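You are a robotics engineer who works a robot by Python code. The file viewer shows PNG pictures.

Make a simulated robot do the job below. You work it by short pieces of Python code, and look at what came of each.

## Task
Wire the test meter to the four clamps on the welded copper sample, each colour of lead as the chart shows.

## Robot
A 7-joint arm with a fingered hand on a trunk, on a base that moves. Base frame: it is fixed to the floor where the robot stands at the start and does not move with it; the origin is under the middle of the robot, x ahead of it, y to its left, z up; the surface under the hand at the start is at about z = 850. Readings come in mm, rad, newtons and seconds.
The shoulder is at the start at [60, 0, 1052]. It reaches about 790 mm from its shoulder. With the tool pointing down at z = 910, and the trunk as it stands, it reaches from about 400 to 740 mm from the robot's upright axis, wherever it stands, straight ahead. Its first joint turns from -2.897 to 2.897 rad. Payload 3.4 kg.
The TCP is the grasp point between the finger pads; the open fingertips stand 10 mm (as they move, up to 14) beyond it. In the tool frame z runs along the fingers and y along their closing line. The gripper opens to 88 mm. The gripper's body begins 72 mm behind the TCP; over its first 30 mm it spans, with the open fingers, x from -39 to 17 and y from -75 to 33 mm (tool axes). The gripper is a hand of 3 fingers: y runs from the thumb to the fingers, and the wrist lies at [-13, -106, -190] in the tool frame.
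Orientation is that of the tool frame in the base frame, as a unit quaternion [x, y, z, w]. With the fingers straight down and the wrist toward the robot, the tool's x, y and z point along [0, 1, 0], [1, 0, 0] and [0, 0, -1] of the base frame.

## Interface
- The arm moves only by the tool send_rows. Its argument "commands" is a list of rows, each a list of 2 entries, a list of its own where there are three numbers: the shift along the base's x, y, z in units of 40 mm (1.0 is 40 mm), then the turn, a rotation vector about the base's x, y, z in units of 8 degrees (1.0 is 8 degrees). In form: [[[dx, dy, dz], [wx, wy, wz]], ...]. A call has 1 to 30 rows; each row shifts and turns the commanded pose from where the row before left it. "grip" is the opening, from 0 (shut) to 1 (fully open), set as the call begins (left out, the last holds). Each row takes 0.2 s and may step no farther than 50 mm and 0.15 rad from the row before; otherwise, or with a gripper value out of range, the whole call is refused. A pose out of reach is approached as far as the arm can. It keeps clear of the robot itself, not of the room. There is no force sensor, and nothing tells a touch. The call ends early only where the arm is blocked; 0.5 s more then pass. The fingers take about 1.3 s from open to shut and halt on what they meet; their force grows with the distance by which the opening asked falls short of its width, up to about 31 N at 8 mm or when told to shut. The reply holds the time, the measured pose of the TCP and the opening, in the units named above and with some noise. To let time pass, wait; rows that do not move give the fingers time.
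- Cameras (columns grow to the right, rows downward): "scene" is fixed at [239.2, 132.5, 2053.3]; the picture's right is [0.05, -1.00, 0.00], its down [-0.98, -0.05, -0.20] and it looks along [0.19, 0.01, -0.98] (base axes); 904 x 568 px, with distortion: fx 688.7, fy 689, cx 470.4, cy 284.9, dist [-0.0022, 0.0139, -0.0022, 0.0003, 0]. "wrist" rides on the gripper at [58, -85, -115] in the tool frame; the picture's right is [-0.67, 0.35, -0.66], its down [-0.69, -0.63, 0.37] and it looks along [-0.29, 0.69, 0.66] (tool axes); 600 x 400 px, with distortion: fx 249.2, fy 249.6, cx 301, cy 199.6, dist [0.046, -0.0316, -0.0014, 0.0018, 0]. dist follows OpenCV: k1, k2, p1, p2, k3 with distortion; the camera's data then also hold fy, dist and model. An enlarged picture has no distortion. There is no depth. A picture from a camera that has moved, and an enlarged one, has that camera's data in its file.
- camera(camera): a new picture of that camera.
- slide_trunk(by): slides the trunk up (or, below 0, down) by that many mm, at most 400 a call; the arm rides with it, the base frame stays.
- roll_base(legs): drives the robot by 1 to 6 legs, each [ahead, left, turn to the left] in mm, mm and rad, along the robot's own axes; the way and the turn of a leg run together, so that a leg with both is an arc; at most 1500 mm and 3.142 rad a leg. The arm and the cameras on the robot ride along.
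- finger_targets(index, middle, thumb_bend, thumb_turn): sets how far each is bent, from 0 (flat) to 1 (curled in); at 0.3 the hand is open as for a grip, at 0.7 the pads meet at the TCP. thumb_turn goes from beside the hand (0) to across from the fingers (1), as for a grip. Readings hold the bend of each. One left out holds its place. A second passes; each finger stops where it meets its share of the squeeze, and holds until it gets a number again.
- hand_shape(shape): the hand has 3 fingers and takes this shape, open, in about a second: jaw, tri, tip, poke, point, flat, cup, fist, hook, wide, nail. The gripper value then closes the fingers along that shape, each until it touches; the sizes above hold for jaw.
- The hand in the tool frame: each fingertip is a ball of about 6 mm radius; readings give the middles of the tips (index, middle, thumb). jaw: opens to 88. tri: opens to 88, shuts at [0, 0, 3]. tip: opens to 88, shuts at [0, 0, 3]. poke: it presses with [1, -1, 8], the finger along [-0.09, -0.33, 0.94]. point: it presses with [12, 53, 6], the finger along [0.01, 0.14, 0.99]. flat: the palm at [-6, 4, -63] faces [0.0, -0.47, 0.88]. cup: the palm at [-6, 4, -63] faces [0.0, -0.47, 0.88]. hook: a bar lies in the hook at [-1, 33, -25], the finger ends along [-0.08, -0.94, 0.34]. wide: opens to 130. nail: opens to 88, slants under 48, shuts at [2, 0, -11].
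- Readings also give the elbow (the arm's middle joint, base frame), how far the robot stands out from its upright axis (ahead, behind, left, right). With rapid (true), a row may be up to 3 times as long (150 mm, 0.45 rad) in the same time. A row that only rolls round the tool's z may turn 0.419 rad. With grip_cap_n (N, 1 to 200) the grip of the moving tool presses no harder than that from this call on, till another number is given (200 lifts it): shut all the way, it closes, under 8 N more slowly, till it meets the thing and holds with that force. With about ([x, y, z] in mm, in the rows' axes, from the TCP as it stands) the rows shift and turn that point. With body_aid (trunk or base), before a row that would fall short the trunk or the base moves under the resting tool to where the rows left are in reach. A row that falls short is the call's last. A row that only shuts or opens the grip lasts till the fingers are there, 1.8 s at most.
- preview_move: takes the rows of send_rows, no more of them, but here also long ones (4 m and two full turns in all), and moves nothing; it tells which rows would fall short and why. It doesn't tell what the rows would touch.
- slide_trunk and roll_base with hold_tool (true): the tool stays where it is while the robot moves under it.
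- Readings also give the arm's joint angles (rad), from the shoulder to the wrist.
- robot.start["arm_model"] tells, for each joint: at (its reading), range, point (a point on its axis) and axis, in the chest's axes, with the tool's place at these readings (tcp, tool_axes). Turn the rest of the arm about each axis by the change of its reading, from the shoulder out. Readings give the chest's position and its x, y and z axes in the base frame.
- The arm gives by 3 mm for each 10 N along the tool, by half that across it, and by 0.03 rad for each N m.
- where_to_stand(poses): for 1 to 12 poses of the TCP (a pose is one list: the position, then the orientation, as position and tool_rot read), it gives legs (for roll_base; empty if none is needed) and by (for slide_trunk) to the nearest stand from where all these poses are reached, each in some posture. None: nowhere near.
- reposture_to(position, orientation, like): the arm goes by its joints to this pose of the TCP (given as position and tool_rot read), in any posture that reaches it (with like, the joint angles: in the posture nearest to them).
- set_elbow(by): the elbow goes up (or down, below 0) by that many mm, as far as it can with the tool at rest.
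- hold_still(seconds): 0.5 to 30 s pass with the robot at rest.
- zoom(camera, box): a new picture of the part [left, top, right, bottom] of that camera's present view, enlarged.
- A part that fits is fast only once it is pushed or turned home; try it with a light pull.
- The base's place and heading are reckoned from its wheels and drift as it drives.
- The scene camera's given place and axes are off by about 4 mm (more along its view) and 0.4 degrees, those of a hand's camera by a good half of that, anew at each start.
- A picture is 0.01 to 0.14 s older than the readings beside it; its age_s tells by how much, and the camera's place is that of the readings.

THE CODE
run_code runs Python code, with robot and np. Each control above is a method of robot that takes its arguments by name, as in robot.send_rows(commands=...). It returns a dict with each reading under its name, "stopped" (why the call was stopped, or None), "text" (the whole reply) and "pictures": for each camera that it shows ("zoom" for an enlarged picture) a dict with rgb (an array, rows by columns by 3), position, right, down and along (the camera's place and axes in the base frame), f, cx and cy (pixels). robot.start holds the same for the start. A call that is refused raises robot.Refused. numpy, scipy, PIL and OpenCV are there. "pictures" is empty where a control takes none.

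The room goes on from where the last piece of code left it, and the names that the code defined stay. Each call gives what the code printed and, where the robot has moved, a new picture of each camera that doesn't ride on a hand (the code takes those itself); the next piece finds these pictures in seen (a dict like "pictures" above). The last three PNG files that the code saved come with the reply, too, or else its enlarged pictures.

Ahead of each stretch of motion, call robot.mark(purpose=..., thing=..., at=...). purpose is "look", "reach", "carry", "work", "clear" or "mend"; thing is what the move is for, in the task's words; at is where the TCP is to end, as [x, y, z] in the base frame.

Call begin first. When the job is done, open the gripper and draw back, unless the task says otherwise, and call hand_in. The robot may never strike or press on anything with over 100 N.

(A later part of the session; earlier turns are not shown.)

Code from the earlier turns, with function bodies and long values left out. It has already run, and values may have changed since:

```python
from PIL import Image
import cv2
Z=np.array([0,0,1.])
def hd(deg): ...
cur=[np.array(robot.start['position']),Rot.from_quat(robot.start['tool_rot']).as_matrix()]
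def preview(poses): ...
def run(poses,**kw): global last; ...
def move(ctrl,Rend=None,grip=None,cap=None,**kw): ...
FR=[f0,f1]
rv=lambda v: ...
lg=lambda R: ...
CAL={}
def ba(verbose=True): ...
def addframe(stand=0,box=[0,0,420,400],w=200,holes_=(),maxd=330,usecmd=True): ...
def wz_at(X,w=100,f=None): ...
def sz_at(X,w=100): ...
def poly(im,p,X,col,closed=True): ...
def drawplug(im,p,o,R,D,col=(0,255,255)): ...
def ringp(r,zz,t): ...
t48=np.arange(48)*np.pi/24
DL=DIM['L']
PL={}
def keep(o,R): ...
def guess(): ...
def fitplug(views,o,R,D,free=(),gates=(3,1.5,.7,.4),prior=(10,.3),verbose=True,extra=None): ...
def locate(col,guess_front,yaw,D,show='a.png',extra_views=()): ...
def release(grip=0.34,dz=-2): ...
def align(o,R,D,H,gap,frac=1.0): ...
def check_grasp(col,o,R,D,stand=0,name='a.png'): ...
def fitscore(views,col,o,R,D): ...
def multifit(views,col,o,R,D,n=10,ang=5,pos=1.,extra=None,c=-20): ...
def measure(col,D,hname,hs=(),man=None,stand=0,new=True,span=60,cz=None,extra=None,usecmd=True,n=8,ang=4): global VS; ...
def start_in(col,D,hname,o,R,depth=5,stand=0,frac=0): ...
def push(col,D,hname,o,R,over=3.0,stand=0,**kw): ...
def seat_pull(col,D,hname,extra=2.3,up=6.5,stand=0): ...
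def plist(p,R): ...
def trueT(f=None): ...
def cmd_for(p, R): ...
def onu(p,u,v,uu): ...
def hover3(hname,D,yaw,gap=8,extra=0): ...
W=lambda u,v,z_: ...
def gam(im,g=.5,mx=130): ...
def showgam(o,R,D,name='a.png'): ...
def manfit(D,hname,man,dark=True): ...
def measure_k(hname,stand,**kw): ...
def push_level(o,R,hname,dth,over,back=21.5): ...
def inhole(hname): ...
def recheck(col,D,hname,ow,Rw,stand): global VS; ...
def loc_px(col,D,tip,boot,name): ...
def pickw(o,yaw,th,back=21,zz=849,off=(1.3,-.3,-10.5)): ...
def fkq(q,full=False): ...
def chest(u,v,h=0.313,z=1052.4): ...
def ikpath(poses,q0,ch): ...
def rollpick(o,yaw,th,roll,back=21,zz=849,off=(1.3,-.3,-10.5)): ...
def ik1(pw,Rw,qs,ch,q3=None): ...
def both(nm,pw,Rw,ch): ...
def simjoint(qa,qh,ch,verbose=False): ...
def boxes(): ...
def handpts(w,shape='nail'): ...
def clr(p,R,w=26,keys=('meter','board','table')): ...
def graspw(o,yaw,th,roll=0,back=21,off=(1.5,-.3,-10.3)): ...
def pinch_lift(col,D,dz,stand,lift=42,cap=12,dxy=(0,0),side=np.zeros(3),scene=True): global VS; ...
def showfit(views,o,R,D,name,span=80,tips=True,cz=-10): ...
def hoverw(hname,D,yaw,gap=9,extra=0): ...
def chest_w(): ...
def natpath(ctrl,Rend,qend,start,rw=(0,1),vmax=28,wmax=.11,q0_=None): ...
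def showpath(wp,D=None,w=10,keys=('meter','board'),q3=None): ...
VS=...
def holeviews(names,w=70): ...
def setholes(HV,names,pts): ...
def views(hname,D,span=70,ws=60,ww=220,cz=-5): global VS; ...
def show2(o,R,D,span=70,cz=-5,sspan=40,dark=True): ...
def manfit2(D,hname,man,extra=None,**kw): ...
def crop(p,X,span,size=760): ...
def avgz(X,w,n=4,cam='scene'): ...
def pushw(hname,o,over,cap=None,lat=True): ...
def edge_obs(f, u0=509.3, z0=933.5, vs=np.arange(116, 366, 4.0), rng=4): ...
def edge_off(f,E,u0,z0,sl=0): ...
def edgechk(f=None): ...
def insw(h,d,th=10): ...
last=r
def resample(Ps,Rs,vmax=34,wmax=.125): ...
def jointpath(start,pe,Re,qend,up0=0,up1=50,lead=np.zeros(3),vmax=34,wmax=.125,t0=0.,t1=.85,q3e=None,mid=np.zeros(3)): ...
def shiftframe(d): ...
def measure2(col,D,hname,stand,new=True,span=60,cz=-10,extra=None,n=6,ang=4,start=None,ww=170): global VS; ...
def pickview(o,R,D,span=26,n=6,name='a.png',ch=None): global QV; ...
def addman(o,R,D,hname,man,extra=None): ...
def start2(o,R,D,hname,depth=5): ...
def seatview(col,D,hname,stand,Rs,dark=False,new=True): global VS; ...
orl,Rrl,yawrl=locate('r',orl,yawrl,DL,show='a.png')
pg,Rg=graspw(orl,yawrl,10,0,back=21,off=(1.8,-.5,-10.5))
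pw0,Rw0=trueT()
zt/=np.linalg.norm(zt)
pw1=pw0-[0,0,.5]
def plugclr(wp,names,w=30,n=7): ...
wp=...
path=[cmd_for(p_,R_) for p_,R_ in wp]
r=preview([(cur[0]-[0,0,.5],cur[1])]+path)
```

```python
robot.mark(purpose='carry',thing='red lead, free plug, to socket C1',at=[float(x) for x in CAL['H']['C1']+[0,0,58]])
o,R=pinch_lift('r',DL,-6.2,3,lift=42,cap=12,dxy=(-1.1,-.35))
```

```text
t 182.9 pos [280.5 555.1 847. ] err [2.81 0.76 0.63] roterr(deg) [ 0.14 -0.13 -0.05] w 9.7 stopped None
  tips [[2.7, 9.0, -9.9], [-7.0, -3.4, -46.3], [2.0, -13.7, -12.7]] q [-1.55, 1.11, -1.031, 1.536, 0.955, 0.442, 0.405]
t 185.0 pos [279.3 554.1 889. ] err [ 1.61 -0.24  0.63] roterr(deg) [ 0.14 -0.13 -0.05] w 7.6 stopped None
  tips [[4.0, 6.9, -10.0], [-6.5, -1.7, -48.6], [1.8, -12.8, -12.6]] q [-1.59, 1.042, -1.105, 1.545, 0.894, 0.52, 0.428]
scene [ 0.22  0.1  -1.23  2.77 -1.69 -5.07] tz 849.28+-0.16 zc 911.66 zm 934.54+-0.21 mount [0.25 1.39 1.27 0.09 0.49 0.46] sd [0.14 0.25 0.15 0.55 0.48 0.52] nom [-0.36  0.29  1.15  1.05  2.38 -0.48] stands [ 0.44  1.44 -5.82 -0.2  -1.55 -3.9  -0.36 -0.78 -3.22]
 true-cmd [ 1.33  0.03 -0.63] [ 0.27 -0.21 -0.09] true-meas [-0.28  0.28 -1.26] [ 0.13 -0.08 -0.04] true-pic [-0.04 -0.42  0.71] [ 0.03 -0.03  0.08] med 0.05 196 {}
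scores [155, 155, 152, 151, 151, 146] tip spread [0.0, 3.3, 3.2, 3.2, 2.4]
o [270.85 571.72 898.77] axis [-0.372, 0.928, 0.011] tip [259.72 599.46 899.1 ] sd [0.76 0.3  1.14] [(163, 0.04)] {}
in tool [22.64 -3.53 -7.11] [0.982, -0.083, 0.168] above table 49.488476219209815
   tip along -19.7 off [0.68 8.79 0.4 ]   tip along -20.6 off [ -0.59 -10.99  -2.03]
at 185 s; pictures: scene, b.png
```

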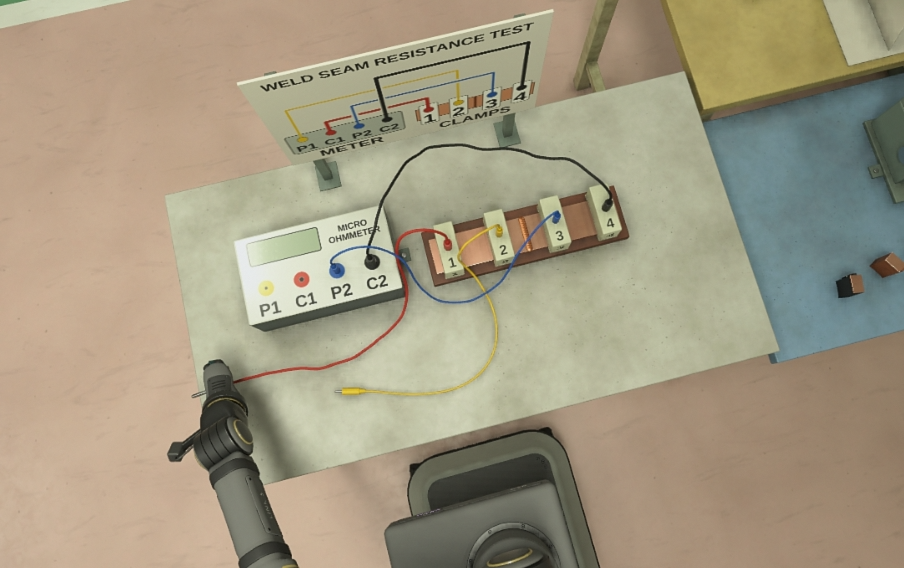

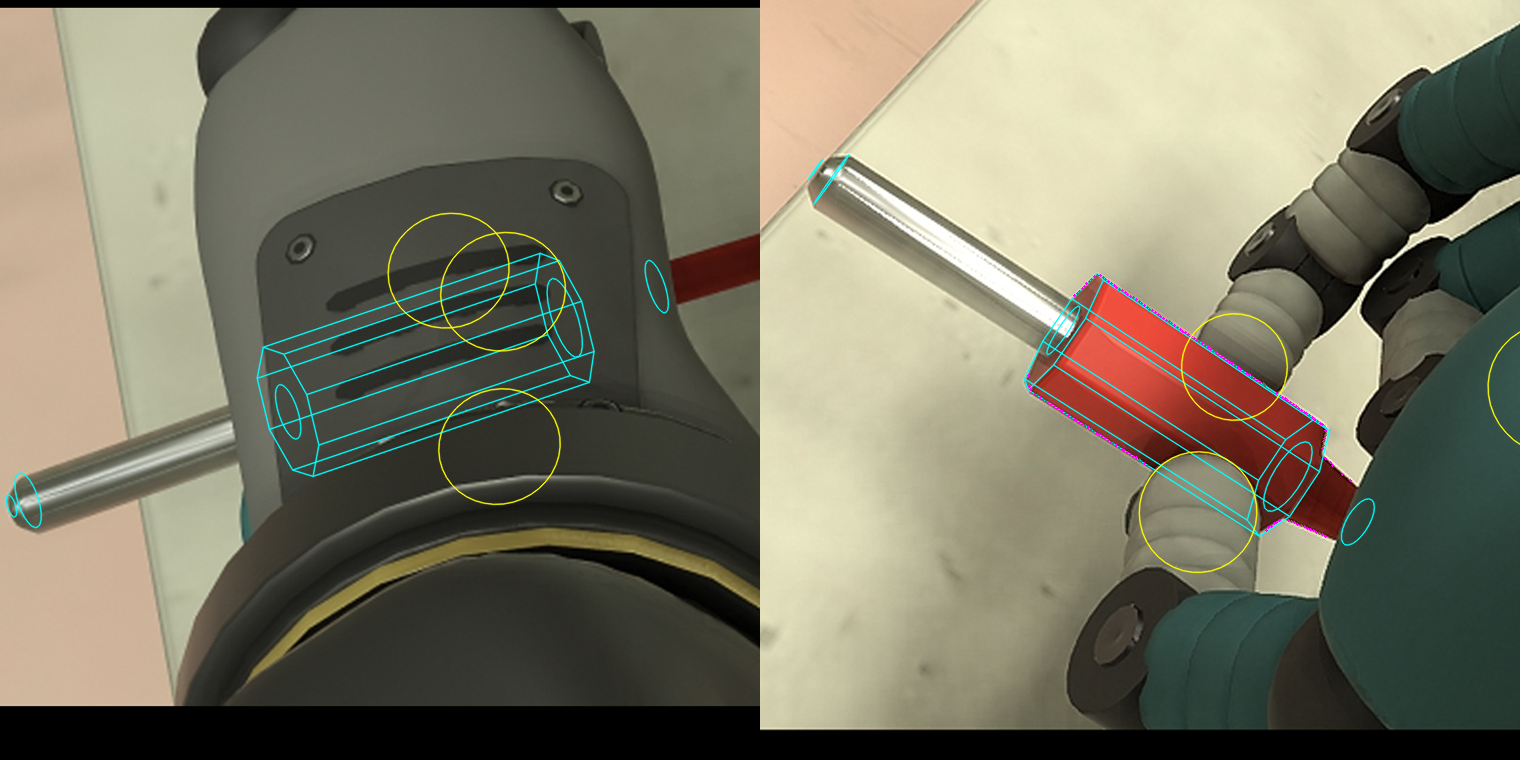

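```python
pw0,Rw0=trueT()
pe,Re=hoverw('C1',DL,-15,gap=8)
print(pe,np.round(Re,2),'seated:',clr(pe-[0,0,8+30+4],Re,8))
wp=jointpath((pw0,Rw0),pe,Re,[-1.4,1.05,-1.1,1.87,0.5,-0.55,-0.8],up0=48,up1=34,mid=W(-8,0,8),vmax=30,wmax=.115,t0=.03,t1=.88)
showpath(wp,DL,8,keys=('meter','table'))
path=[cmd_for(p_,R_) for p_,R_ in wp];r=preview(path)
```

```text
[470.07 425.45 993.78] [[-0.14  0.27  0.95]
 [ 0.12  0.96 -0.26]
 [-0.98  0.08 -0.17]] seated: {'meter': (9.1, 'thb1.0'), 'table': (39.4, 'cam0.0'), 'board': (175.4, 'idx1.0')}
[-1.59  1.04 -1.11  1.54  0.89  0.52  0.43] [-1.45  1.03 -1.1   1.84  0.68 -0.49 -1.04] 0.0 0.0
[431.0, 445.0, 897.0] tip z 910 ax [-0.1, 1.0, 0.0] meter 61 table 52 [-1.6, 1.0, -1.1, 1.6, 0.9, 0.5, 0.4] 0
[433.0, 443.0, 917.0] tip z 932 ax [-0.1, 1.0, 0.1] meter 62 table 72 [-1.6, 0.9, -1.1, 1.6, 0.8, 0.5, 0.5] 0
[444.0, 432.0, 938.0] tip z 953 ax [-0.1, 1.0, 0.1] meter 54 table 93 [-1.6, 0.8, -1.1, 1.6, 0.8, 0.4, 0.4] 0
[458.0, 419.0, 949.0] tip z 961 ax [-0.2, 1.0, 0.0] meter 48 table 102 [-1.5, 0.8, -1.0, 1.7, 0.7, 0.3, 0.3] 0
[470.0, 406.0, 956.0] tip z 963 ax [-0.2, 1.0, -0.0] meter 47 table 107 [-1.5, 0.8, -1.0, 1.7, 0.6, 0.3, 0.3] 0
[482.0, 393.0, 961.0] tip z 964 ax [-0.2, 1.0, -0.1] meter 44 table 111 [-1.5, 0.7, -1.0, 1.7, 0.6, 0.2, 0.2] 0
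[493.0, 381.0, 967.0] tip z 965 ax [-0.3, 0.9, -0.2] meter 42 table 115 [-1.5, 0.7, -1.0, 1.7, 0.5, 0.1, 0.2] 0
[503.0, 368.0, 972.0] tip z 965 ax [-0.3, 0.9, -0.3] meter 42 table 119 [-1.5, 0.8, -1.1, 1.7, 0.5, 0.1, 0.1] 0
[513.0, 357.0, 977.0] tip z 965 ax [-0.3, 0.9, -0.4] meter 43 table 123 [-1.5, 0.8, -1.1, 1.8, 0.4, 0.0, 0.1] 0
[522.0, 345.0, 983.0] tip z 966 ax [-0.3, 0.8, -0.5] meter 44 table 127 [-1.5, 0.8, -1.1, 1.8, 0.4, -0.0, 0.1] 0
[530.0, 334.0, 989.0] tip z 967 ax [-0.3, 0.8, -0.6] meter 48 table 132 [-1.5, 0.8, -1.1, 1.8, 0.3, -0.1, 0.0] 0
[537.0, 324.0, 995.0] tip z 968 ax [-0.3, 0.7, -0.7] meter 53 table 138 [-1.6, 0.9, -1.2, 1.8, 0.3, -0.1, -0.0] 0
[544.0, 313.0, 1002.0] tip z 970 ax [-0.2, 0.6, -0.7] meter 58 table 144 [-1.6, 0.9, -1.2, 1.8, 0.3, -0.1, -0.1] 0
[551.0, 304.0, 1008.0] tip z 972 ax [-0.2, 0.6, -0.8] meter 64 table 139 [-1.6, 0.9, -1.3, 1.8, 0.3, -0.2, -0.1] 0
[556.0, 295.0, 1015.0] tip z 974 ax [-0.2, 0.5, -0.9] meter 70 table 135 [-1.6, 1.0, -1.3, 1.8, 0.3, -0.2, -0.2] 0
[561.0, 286.0, 1021.0] tip z 977 ax [-0.1, 0.4, -0.9] meter 76 table 131 [-1.6, 1.0, -1.3, 1.8, 0.3, -0.3, -0.3] 0
[566.0, 278.0, 1026.0] tip z 979 ax [-0.1, 0.3, -0.9] meter 81 table 127 [-1.6, 1.1, -1.3, 1.9, 0.3, -0.3, -0.3] 0
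[570.0, 272.0, 1029.0] tip z 980 ax [-0.0, 0.2, -1.0] meter 84 table 121 [-1.6, 1.1, -1.4, 1.9, 0.4, -0.3, -0.4] 0
[574.0, 267.0, 1021.0] tip z 971 ax [0.0, 0.1, -1.0] meter 74 table 108 [-1.6, 1.2, -1.4, 1.9, 0.4, -0.3, -0.5] 0
[575.0, 267.0, 1003.0] tip z 952 ax [0.0, 0.0, -1.0] meter 59 table 90 [-1.6, 1.3, -1.3, 1.8, 0.4, -0.4, -0.5] 0
[575.0, 267.0, 994.0] tip z 943 ax [0.0, -0.0, -1.0] meter 51 table 81 [-1.6, 1.3, -1.3, 1.8, 0.4, -0.4, -0.6] 0
every row is in reach
fingertips at the last pose, as now bent (base frame): [[461.0, 438.0, 993.0], [423.0, 437.0, 1010.0], [454.0, 418.0, 995.0]]
at 185 s; pictures: scene
```

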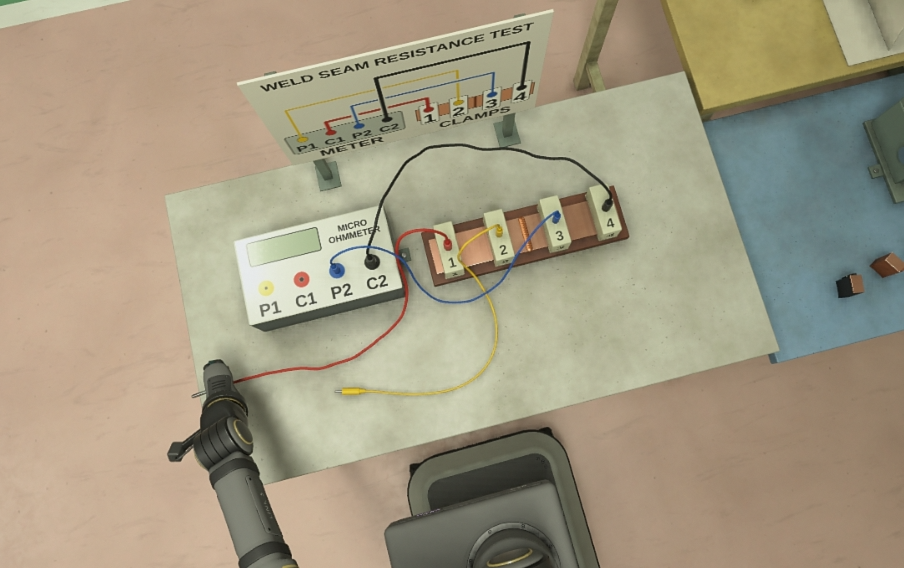

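```python
run(path)
f=addframe(stand=3,box=[0,0,600,400],maxd=450,usecmd=False);ba(1);print(f['cam'][0])
HV=holeviews(['C1','P1'],w=70)
w=robot.camera(camera='wrist')['pictures']['wrist'];Image.fromarray(cv2.resize(w['rgb'],None,fx=2,fy=2,interpolation=cv2.INTER_CUBIC)).save('a.png')
```

```text
t 189.7 pos [468.9 427.8 996.2] err [1.17 0.1  1.79] roterr(deg) [ 0.16 -0.23  0.05] w 7.6 stopped None
  tips [[4.0, 6.9, -10.0], [-6.5, -1.7, -48.6], [3.7, -12.6, -12.1]] q [-1.545, 1.236, -1.285, 1.84, 0.478, -0.379, -0.635]
scene [ 0.22  0.1  -1.23  2.77 -1.69 -5.07] tz 849.28+-0.16 zc 911.66 zm 934.54+-0.21 mount [0.26 1.38 1.27 0.07 0.52 0.46] sd [0.14 0.25 0.15 0.54 0.48 0.51] nom [-0.32  0.28  1.16  1.01  2.45 -0.5 ] stands [ 0.44  1.44 -5.82 -0.2  -1.54 -3.89 -0.36 -0.77 -3.22]
 true-cmd [1.23 0.06 0.23] [ 0.19 -0.15  0.16] true-meas [ 0.06 -0.03 -1.56] [0.03 0.09 0.11] true-pic [-0.1   0.05  2.44] [-0.03 -0.09 -0.11] med 0.00 0 {}
[330.97 380.95 949.75]
C1 [447.17 297.21]
P1 [450.31 294.51]
at 190 s; pictures: scene, c.png, a.png
```

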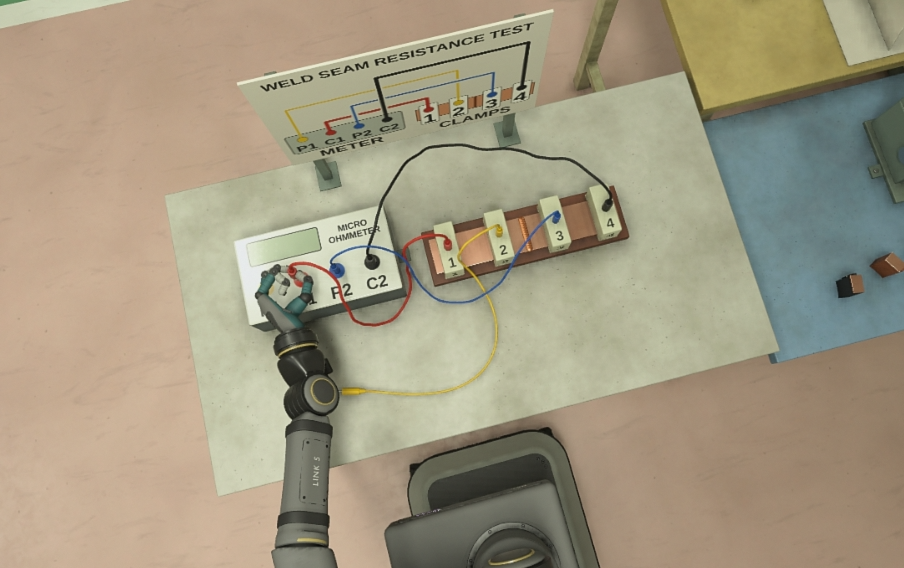

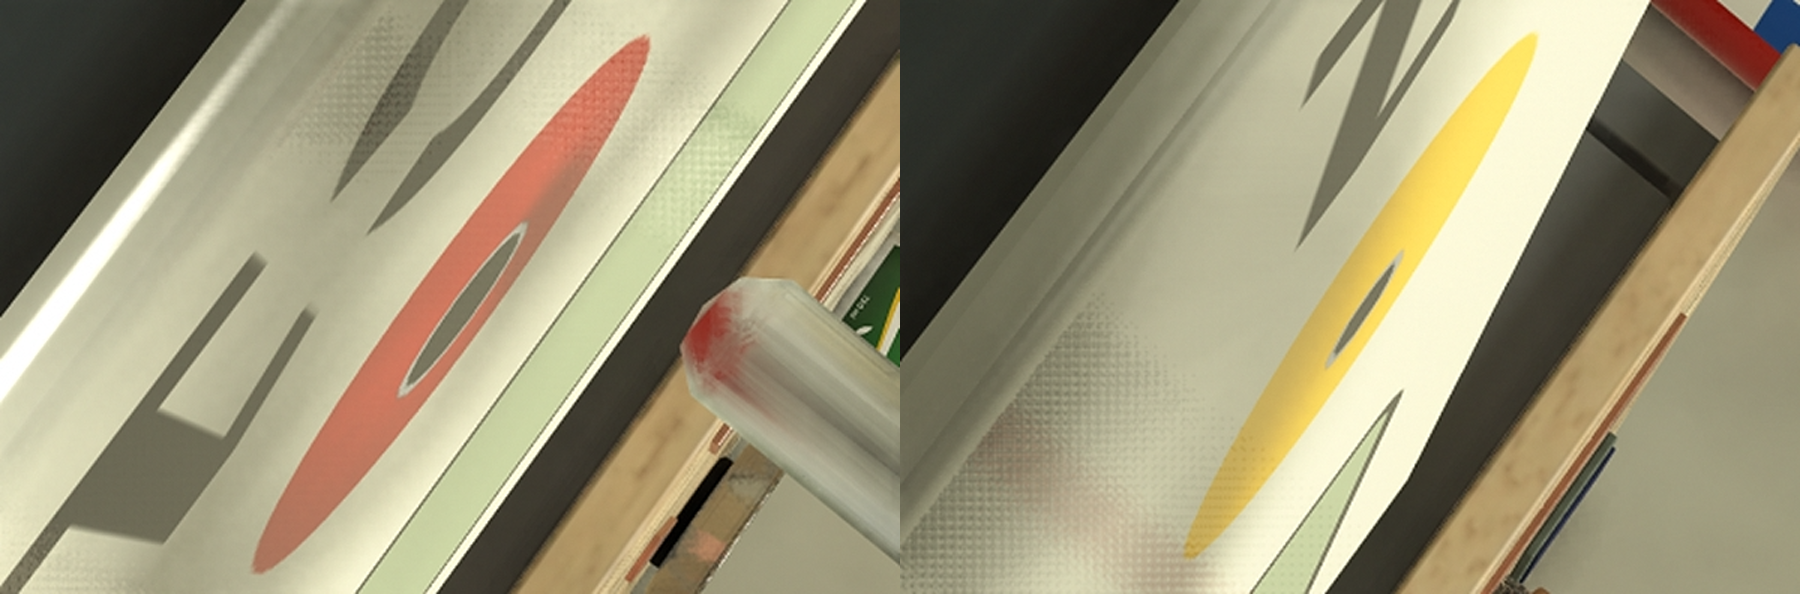

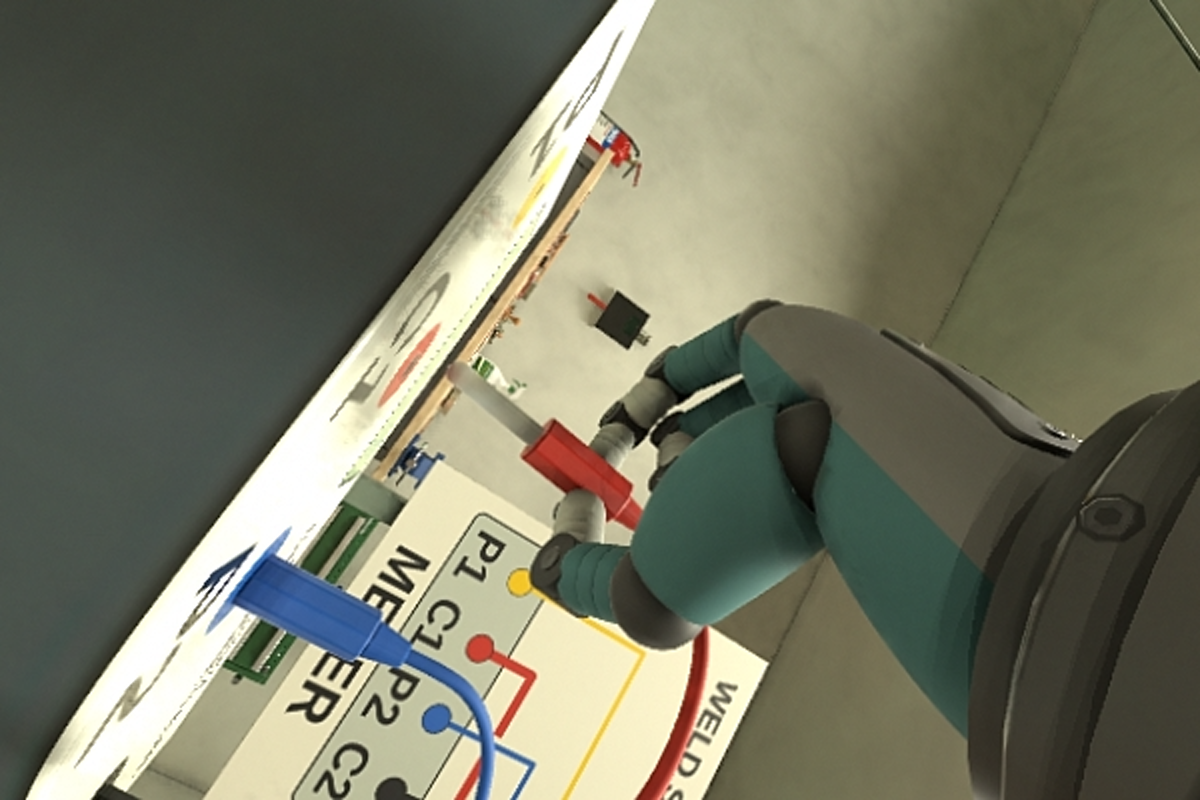

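```python
setholes(HV,['C1','P1'],[(463.5,310),(464.5,309)])
def measure3(col,D,hname,stand,new=True,span=75,cz=-3,extra=None,n=8,ang=5,ww=220):
    global VS
    if new: addframe(stand=stand,box=[0,0,600,400],maxd=450,usecmd=False)
    ba(0)
    if not FR[-1]['H']: shiftframe(Z*edgechk())
    o,R=guess();H=CAL['H'][hname]
    VS=[dict(p=avgz(o-R[:,2]*18,50,3),sw=1.5),dict(p=wz_at(o+R[:,2]*cz,ww))]
    o,R=multifit(VS,col,o,R,D,n=n,ang=ang,extra=extra);keep(o,R)
    for V in VS: V['hole']=(H,D['pr']+.62)
    print('TIP-HOLE',o+R[:,2]*D['pl']-H,'front-hole',o-H,'in tool',PL['o'],np.round(PL['R'][:,2],3).tolist())
    for t in last['fingertips'][::2]:
        d=np.array(t)-PL['o'];s=d@PL['R'][:,2];print('   tip along %.1f'%s,'off',d-s*PL['R'][:,2],end='')
    print();show2(o,R,D,span=span,cz=cz,dark=False,sspan=46)
    im=np.array(Image.open('b.png'))[760:];q=VS[0]['shown'];t_=im[:,:760].copy();poly(t_,q,H+ringp(13,0,t48),(0,255,0));im[:,:760]=t_;Image.fromarray(im).save('b.png')
    return o,R
o,R=measure3('r',DL,'C1',3,new=False,n=12)
pickview(o,R,DL,span=32,ch=1)
```

```text
scene [ 0.2   0.11 -1.2   2.77 -1.7  -5.09] tz 849.31+-0.16 zc 911.70 zm 934.61+-0.20 mount [0.29 1.37 1.26 0.06 0.52 0.46] sd [0.14 0.25 0.15 0.54 0.48 0.51] nom [-0.32  0.28  1.16  1.01  2.45 -0.5 ] stands [ 0.44  1.46 -5.85 -0.19 -1.55 -3.9  -0.36 -0.78 -3.21]
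 true-cmd [ 1.13  0.11 -0.42] [ 0.17 -0.15  0.16] true-meas [-0.04  0.01 -2.22] [0.01 0.08 0.11] true-pic [-0.2   0.1   1.78] [-0.06 -0.09 -0.1 ] med 0.00 0 {'C1': array([-0.01, -0.01]), 'P1': array([-0.01, -0.01])}
scores [232, 232, 231, 230, 230, 196] tip spread [0.0, 0.0, 0.0, 0.0, 0.5]
o [458.38 428.84 971.73] axis [-0.03, 0.097, -0.995] tip [457.5  431.74 941.98] sd [0.16 0.1  0.04] [(68, 0.12), (173, 0.04)] {}
TIP-HOLE [-1.68  5.04  7.37] front-hole [-0.79  2.14 37.11] in tool [23.89 -1.7  -8.03] [0.993, 0.004, 0.115]
   tip along -19.9 off [-0.08  8.69  0.32]   tip along -20.6 off [  0.25 -10.8   -1.71]
at 190 s; pictures: b.png, a.png
```

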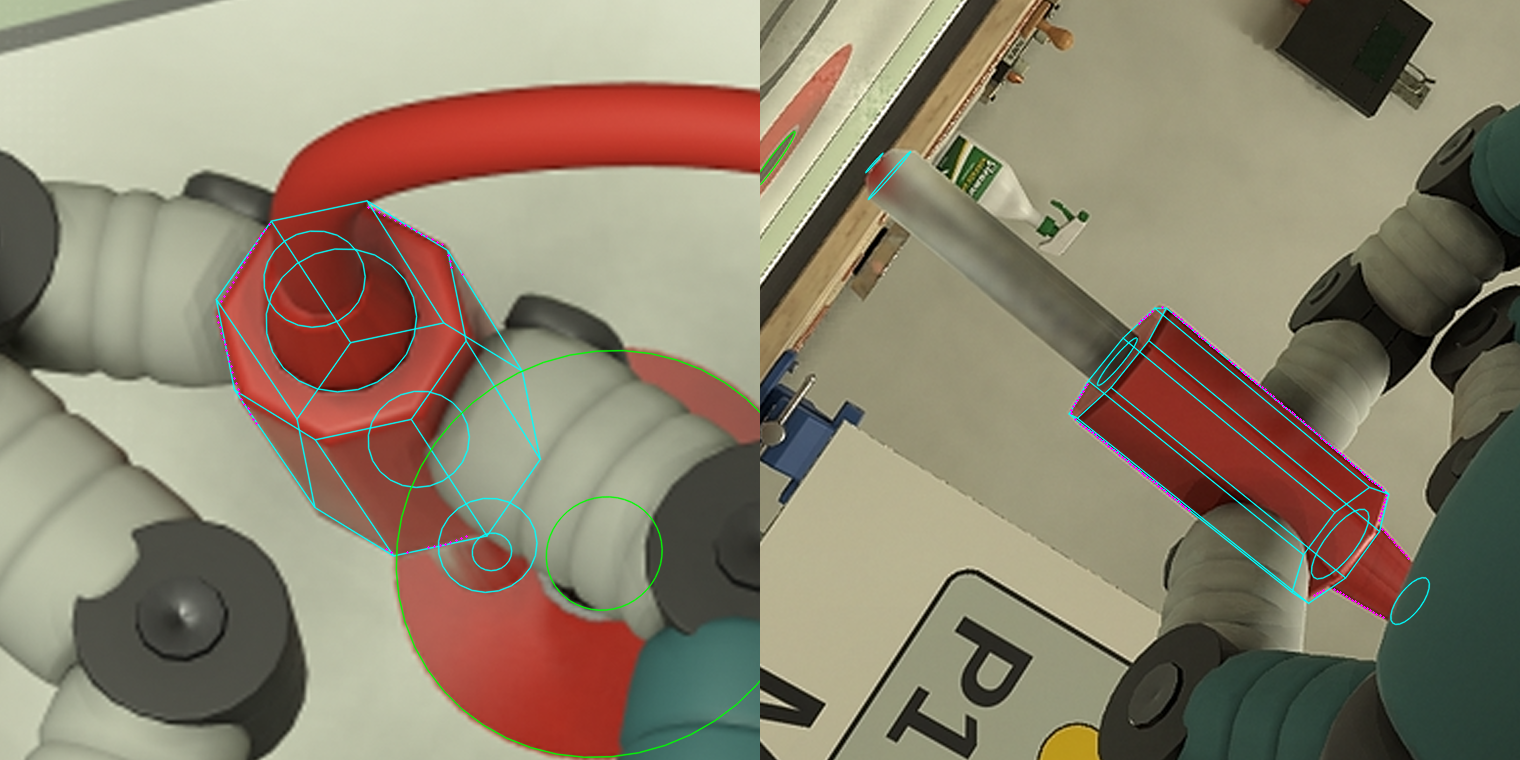

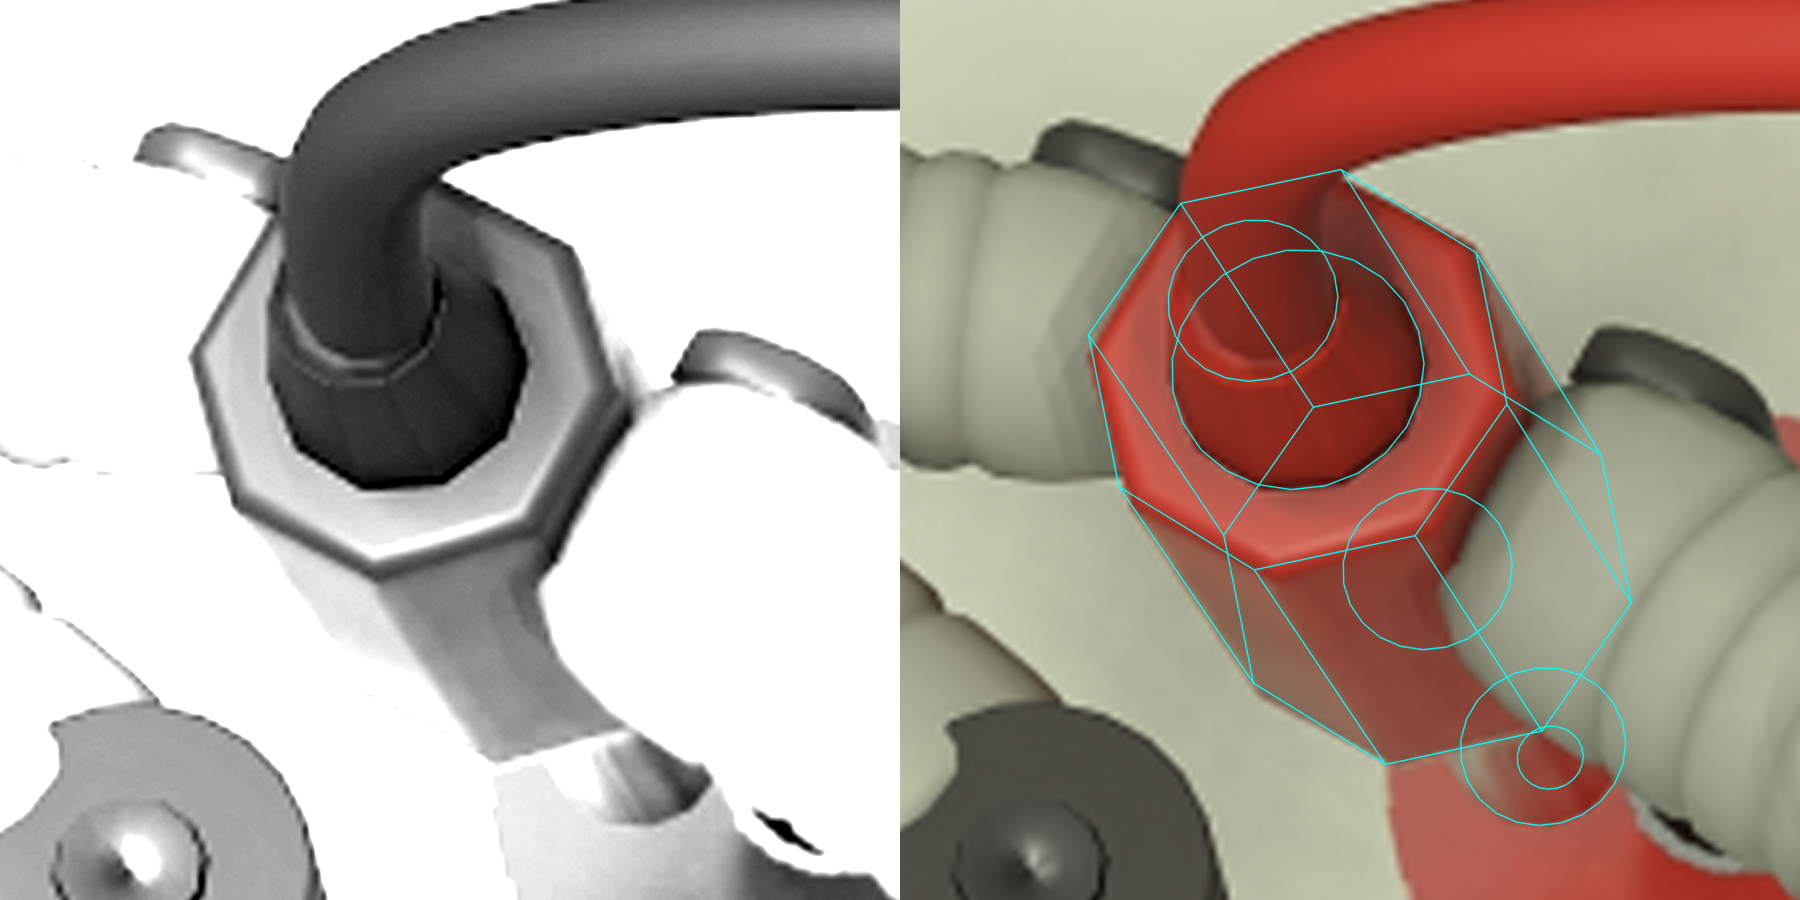

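```python
pn,Rn=align(o,R,DL,CAL['H']['C1'],2.2)
move([cur[0]+(pn-cur[0])*[.8,.8,.3],pn],Rn,vmax=8,wmax=.07,nmin=3)
f=addframe(stand=3,box=[0,0,600,400],maxd=450,usecmd=False);ba(1);print(f['cam'][0])
HV=holeviews(['C1','P1'],w=70)
```

```text
tip-hole [-1.68  5.04  7.37] lean 5.8 shift [ 0.13  0.06 -4.47]
t 191.0 pos [468.6 426.9 989.7] err [ 0.74 -0.86 -0.24] roterr(deg) [-0.12  0.06  0.01] w 7.5 stopped None
  tips [[4.0, 6.9, -10.0], [-6.5, -1.7, -48.6], [3.7, -12.6, -12.1]] q [-1.553, 1.281, -1.3, 1.829, 0.459, -0.346, -0.677]
scene [ 0.2   0.11 -1.2   2.77 -1.7  -5.09] tz 849.31+-0.16 zc 911.70 zm 934.61+-0.20 mount [0.3  1.37 1.26 0.03 0.53 0.45] sd [0.14 0.25 0.15 0.54 0.48 0.51] nom [-0.29  0.28  1.17  0.94  2.48 -0.52] stands [ 0.44  1.46 -5.85 -0.19 -1.55 -3.9  -0.36 -0.78 -3.21]
 true-cmd [ 0.71 -0.57 -1.42] [-0.13  0.07  0.16] true-meas [-0.04  0.29 -1.18] [-0.01  0.01  0.15] true-pic [ 0.06 -0.45  1.85] [ 0.01 -0.01 -0.15] med 0.00 0 {}
[331.69 375.81 944.8 ]
C1 [448.56 296.84]
P1 [449.56 295.53]
at 191 s; pictures: scene, c.png
```

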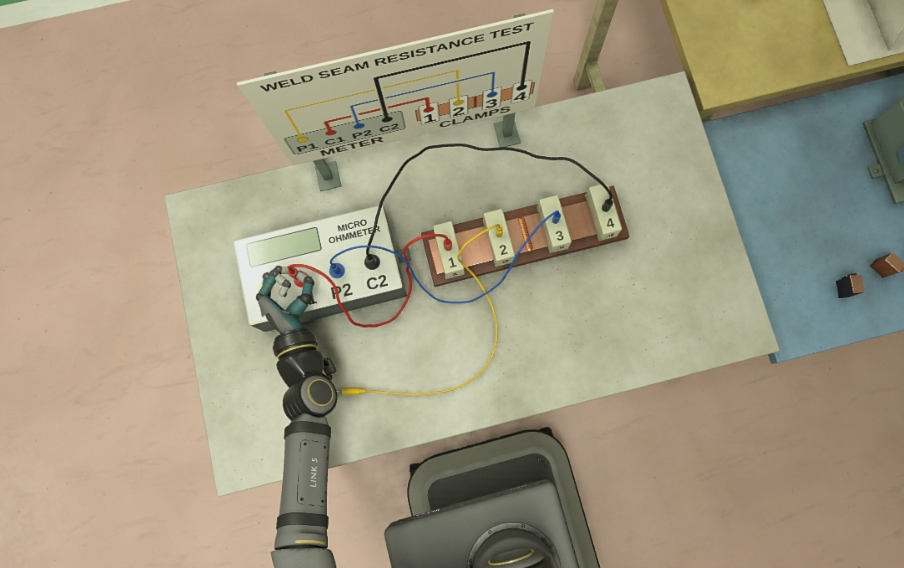

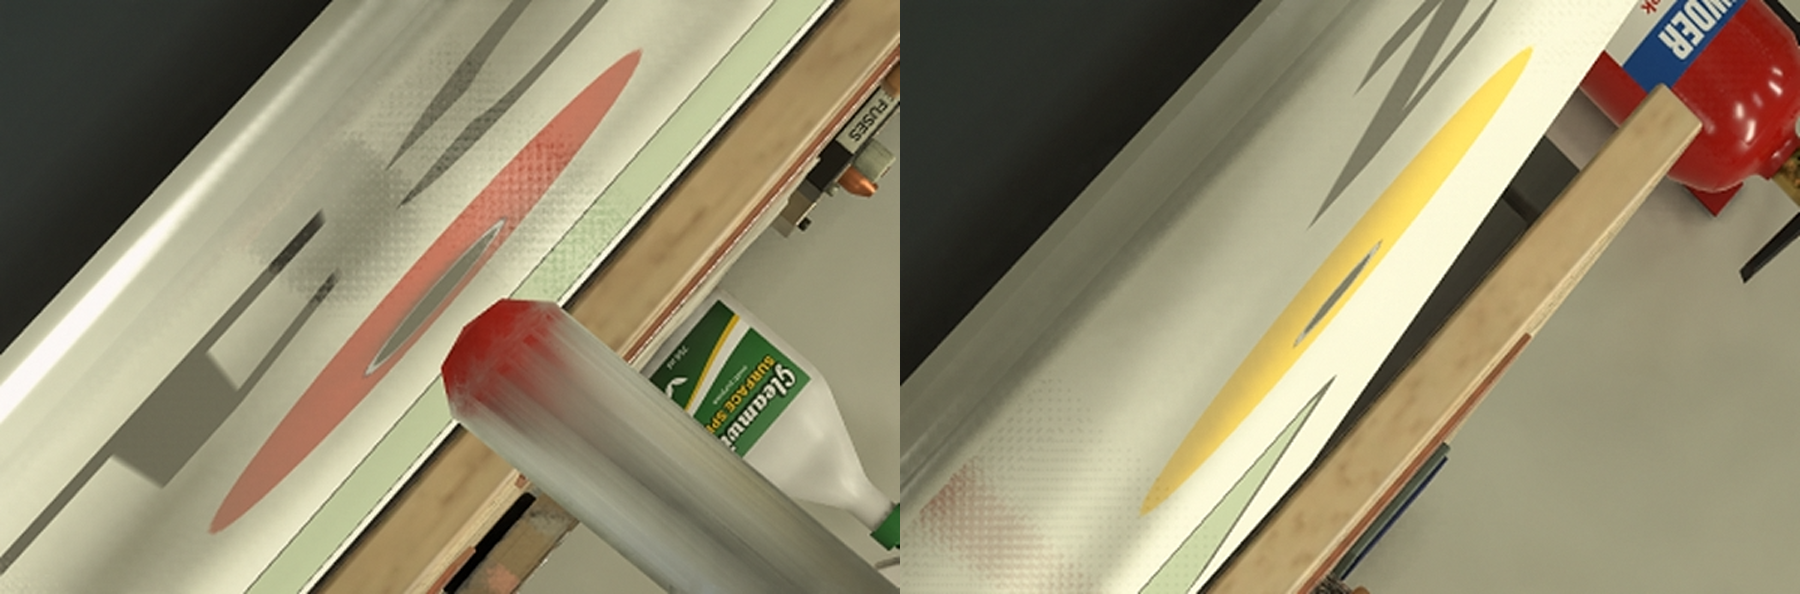

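```python
setholes(HV,['C1','P1'],[((366+507)/2,(375+219)/2),((1294+1383)/2-900,(349+240)/2)])
o,R=measure3('r',DL,'C1',3,new=False,n=8,ang=2)
pickview(o,R,DL,span=32,ch=1)
```

```text
scene [ 0.21  0.09 -1.2   2.78 -1.7  -5.09] tz 849.30+-0.16 zc 911.68 zm 934.58+-0.19 mount [0.29 1.38 1.26 0.03 0.53 0.46] sd [0.14 0.25 0.15 0.54 0.48 0.51] nom [-0.29  0.28  1.17  0.94  2.48 -0.53] stands [ 0.44  1.45 -5.84 -0.19 -1.56 -3.88 -0.34 -0.77 -3.11]
 true-cmd [ 0.61 -0.37 -1.11] [-0.1   0.09  0.16] true-meas [-0.14  0.49 -0.87] [0.02 0.03 0.15] true-pic [-0.04 -0.25  2.17] [ 0.03 -0.   -0.15] med 0.00 0 {'C1': array([ 0.01, -0.  ]), 'P1': array([0.01, 0.  ])}
scores [187, 187, 187, 186, 185, 158] tip spread [0.0, 0.0, 0.0, 0.0, 2.8]
o [459.81 426.65 966.21] axis [0.04, 0.013, -0.999] tip [461.   427.05 936.34] sd [0.22 0.13 0.06] [(69, 0.18), (155, 0.06)] {}
TIP-HOLE [1.81 0.35 1.76] front-hole [ 0.62 -0.05 31.63] in tool [23.61 -0.9  -6.96] [0.988, 0.033, 0.152]
   tip along -19.6 off [-0.28  8.46 -0.07]   tip along -20.8 off [  0.68 -11.    -1.98]
at 191 s; pictures: b.png, a.png
```

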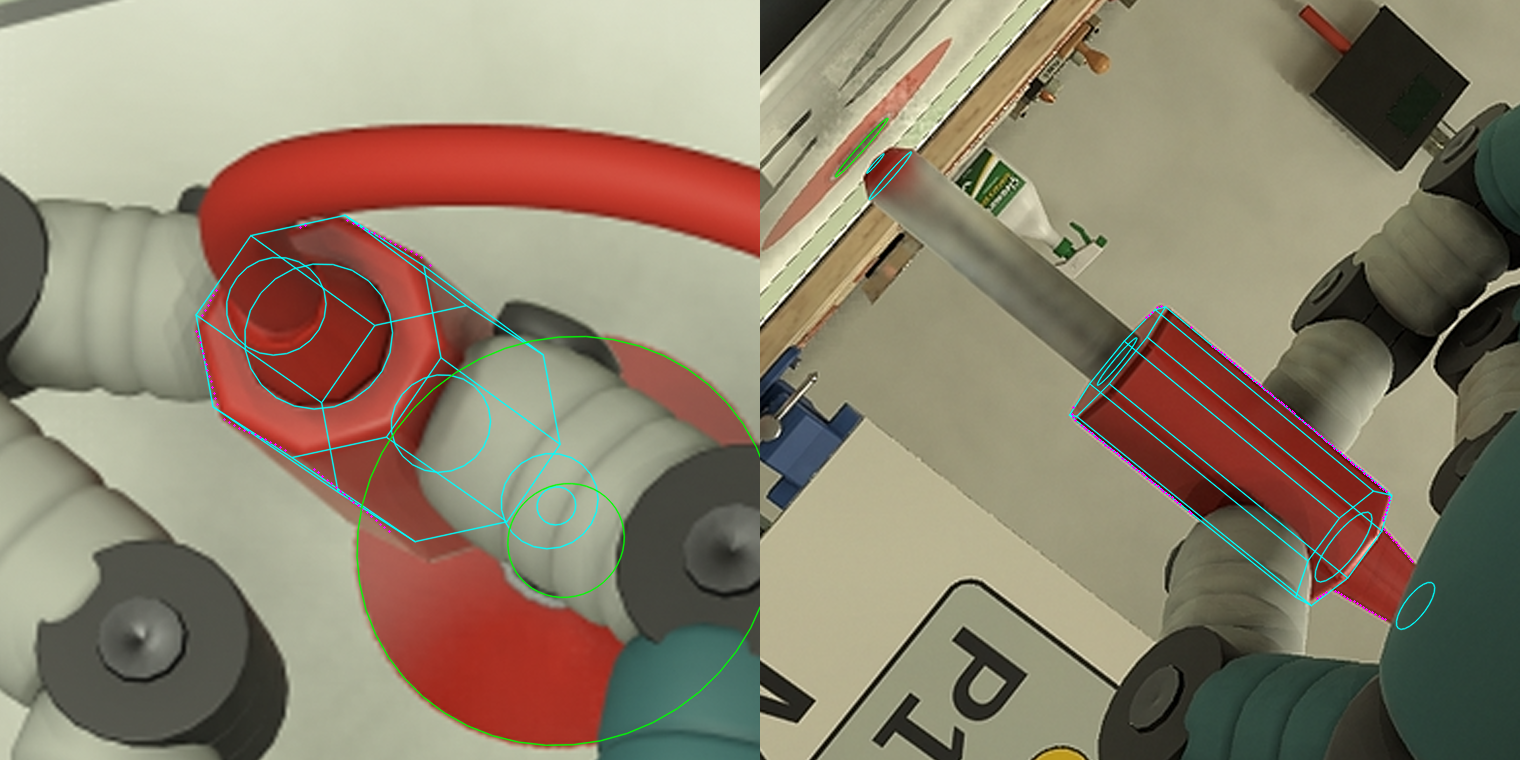

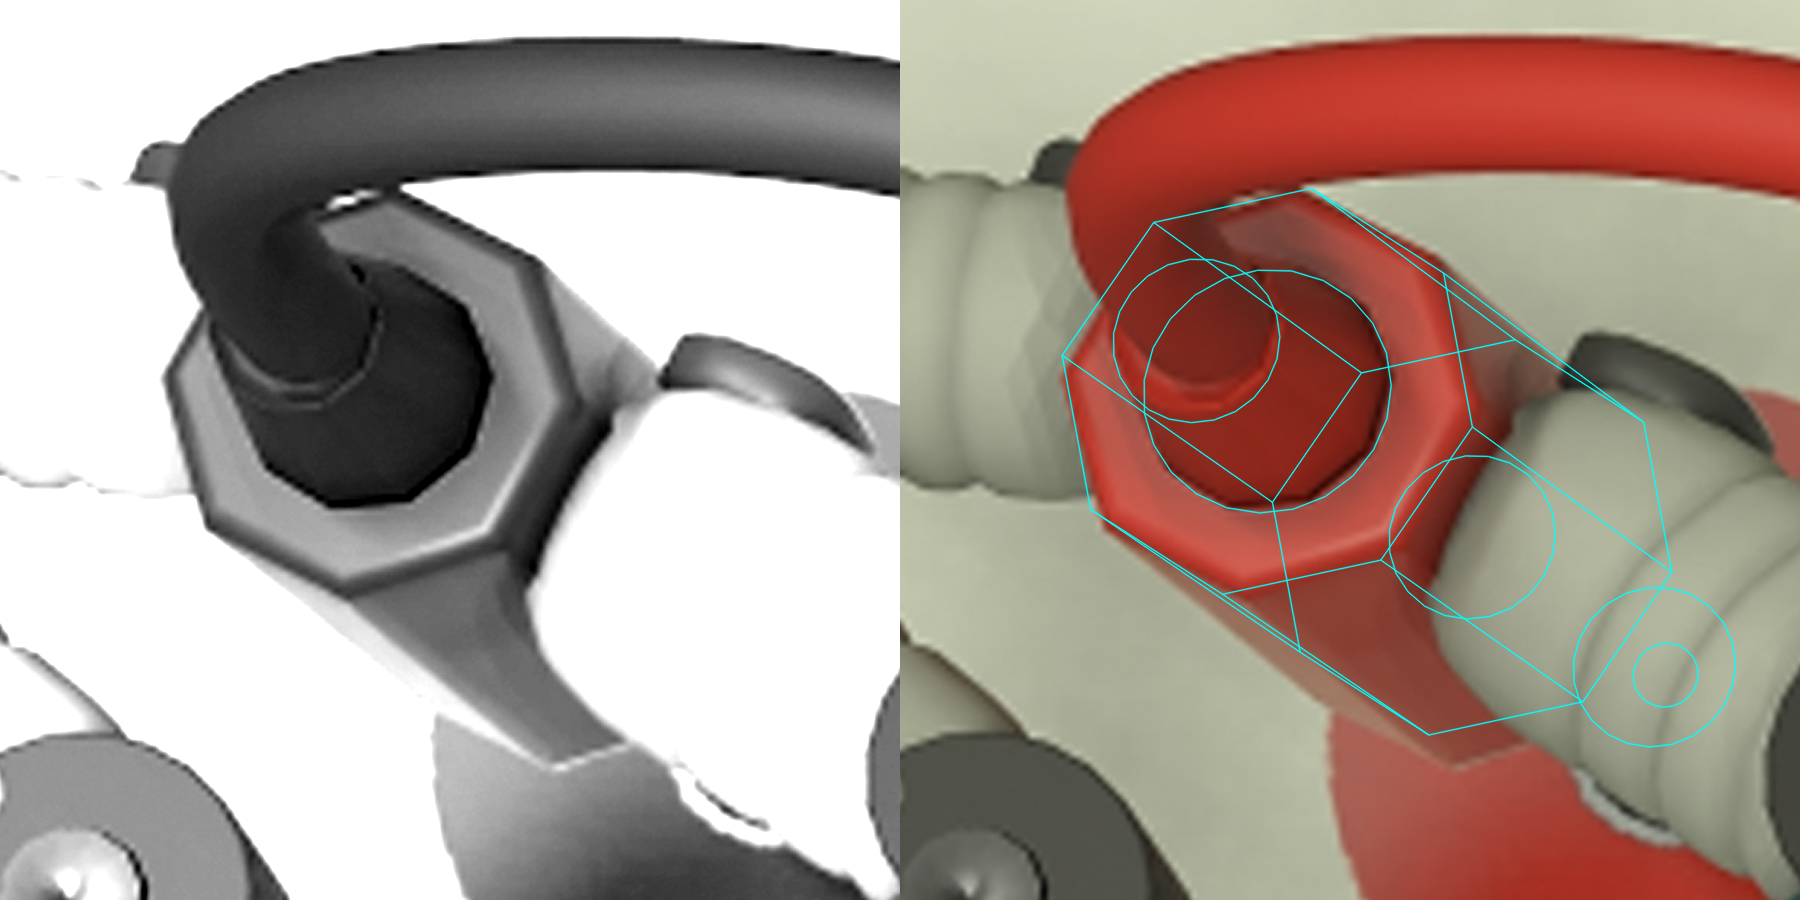

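```python
def addman2(o,R,D,hname,man,extra=None,roll=0,span=32,ch=1):
    ex=[dict(p=QV,E=np.zeros((0,2)),man={k:np.array(v,float) for k,v in man.items()})]
    R=R@rv([0,0,np.radians(roll)])
    o,R,_=fitplug(VS[1:]+ex,o,R,D,gates=(2,1,.5),extra=extra);keep(o,R);H=CAL['H'][hname]
    print('TIP-HOLE',o+R[:,2]*D['pl']-H,'front-hole',o-H,'in tool',PL['o'],np.round(PL['R'][:,2],3).tolist())
    im=QV['rgb'].copy();drawplug(im,QV,o,R,D,(0,255,255));poly(im,QV,H+ringp(D['pr']+.62,0,t48),(0,255,0))
    q=VS[1]['shown'];i2=q['rgb'].copy();drawplug(i2,q,o,R,D,(0,255,255))
    Image.fromarray(np.hstack([im,np.pad(i2,((0,140),(0,0),(0,0)))])).save('a.png');return o,R
o,R=addman2(o,R,DL,'C1',dict(body=[(460,722),(510,748),(570,767),(590,759),(625,746),(260,566),(350,636),(410,685),(175,410),(186,452),(200,500),(440,211),(470,226),(520,250),(600,313),(640,350)],base=[(492,375),(476,450),(410,501),(333,507),(266,467),(465,296)],top=[(380,320),(364,373),(325,403),(272,404)]),roll=-6)
```

```text
o [458.53 426.13 966.  ] axis [-0.005, -0.003, -1.0] tip [458.37 426.05 936.1 ] sd [0.06 0.07 0.05] [(155, 0.09), (16, 0.09), (6, 0.15), (4, 0.07)] {}
TIP-HOLE [-0.82 -0.65  1.52] front-hole [-0.66 -0.58 31.42] in tool [23.96 -1.75 -8.02] [0.994, 0.006, 0.113]
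at 191 s; pictures: a.png
```

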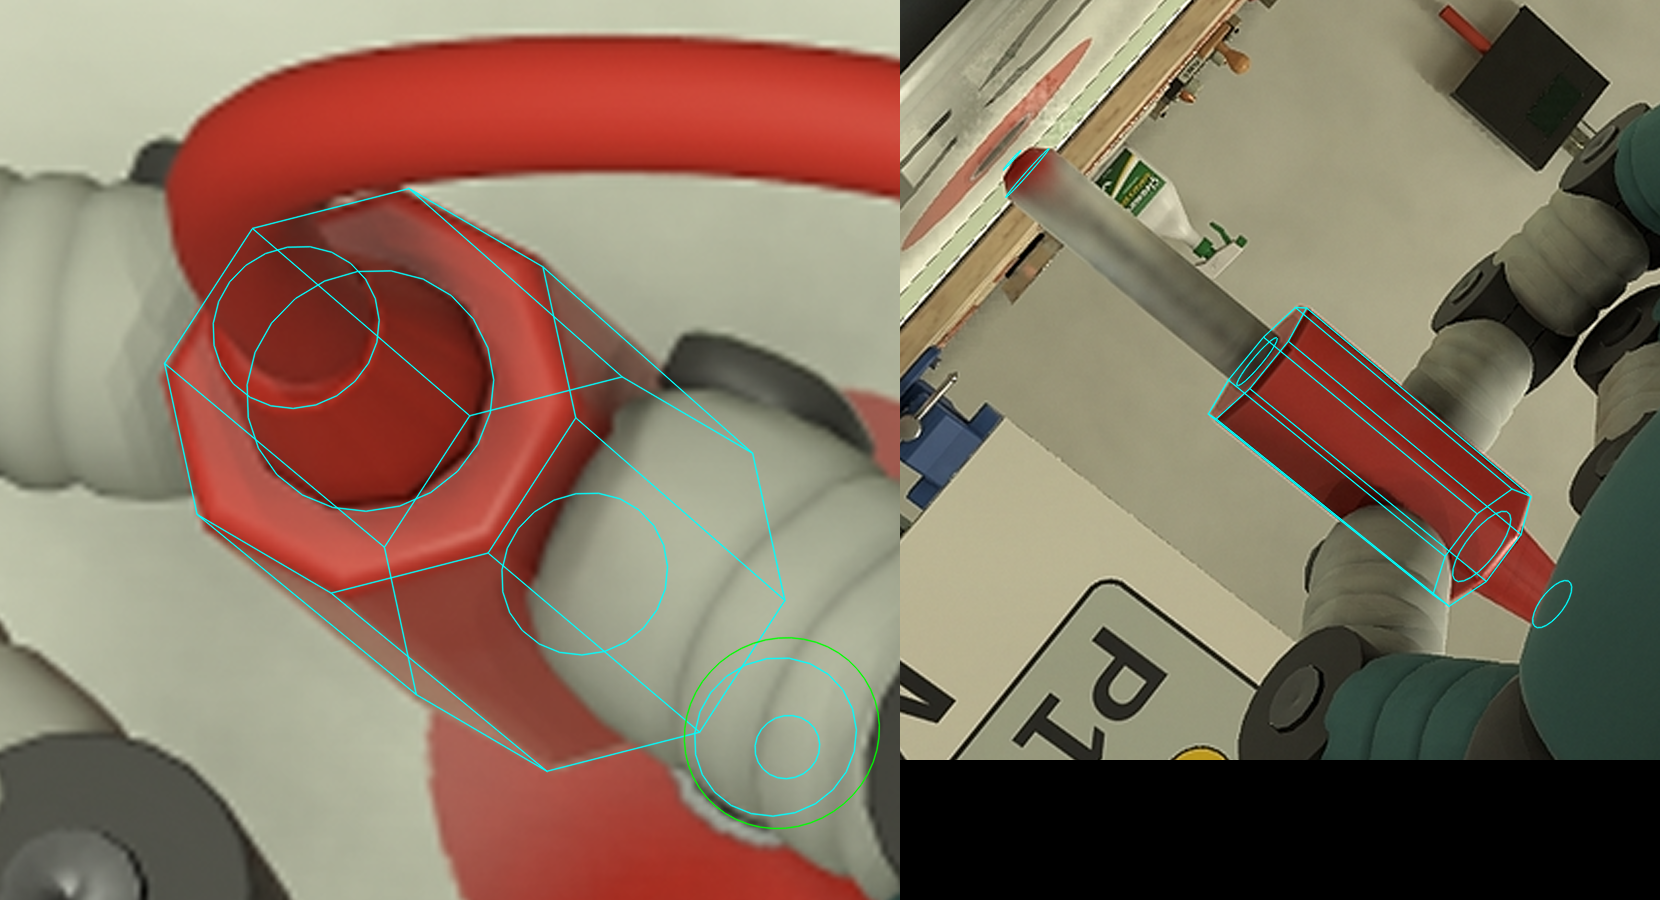

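```python
robot.mark(purpose='work',thing='red plug into socket C1',at=[float(x) for x in cur[0]-[0,0,32]])
pn,Rn=align(o,R,DL,CAL['H']['C1'],1.0,frac=0)
run([(pn+[0,0,.3],Rn),(pn-[0,0,.8],Rn)]+[(pn-[0,0,1+8*t],Rn) for t in (.35,.75,1)])
f=addframe(stand=3,box=[0,0,600,400],maxd=450,usecmd=False);ba(0);shiftframe(Z*edgechk())
o,R=guess();print(o-CAL['H']['C1'],R[:,2])
VS=[dict(p=avgz(o-R[:,2]*18,50,2)),dict(p=wz_at(o-R[:,2]*3,220))]
for V in VS: V['hole']=(CAL['H']['C1'],3.62)
show2(o,R,DL,span=75,cz=-3,dark=False,sspan=46);Image.fromarray(np.array(Image.open('b.png'))[760:]).save('b.png')
```

```text
tip-hole [-0.82 -0.65  1.52] lean 0.3 shift [ 0.82  0.66 -0.52]
t 192.4 pos [469.2 427.6 980.7] err [ 0.53 -0.82  0.28] roterr(deg) [-0.11  0.06  0.17] w 7.4 stopped None
  tips [[3.3, 8.1, -10.6], [-6.5, -1.7, -48.6], [3.3, -13.5, -10.5]] q [-1.548, 1.309, -1.292, 1.822, 0.482, -0.349, -0.672]
edge: camera really higher by 0.12
[-0.41 -0.31 22.47] [-0. -0. -1.]
at 192 s; pictures: scene, b.png
```

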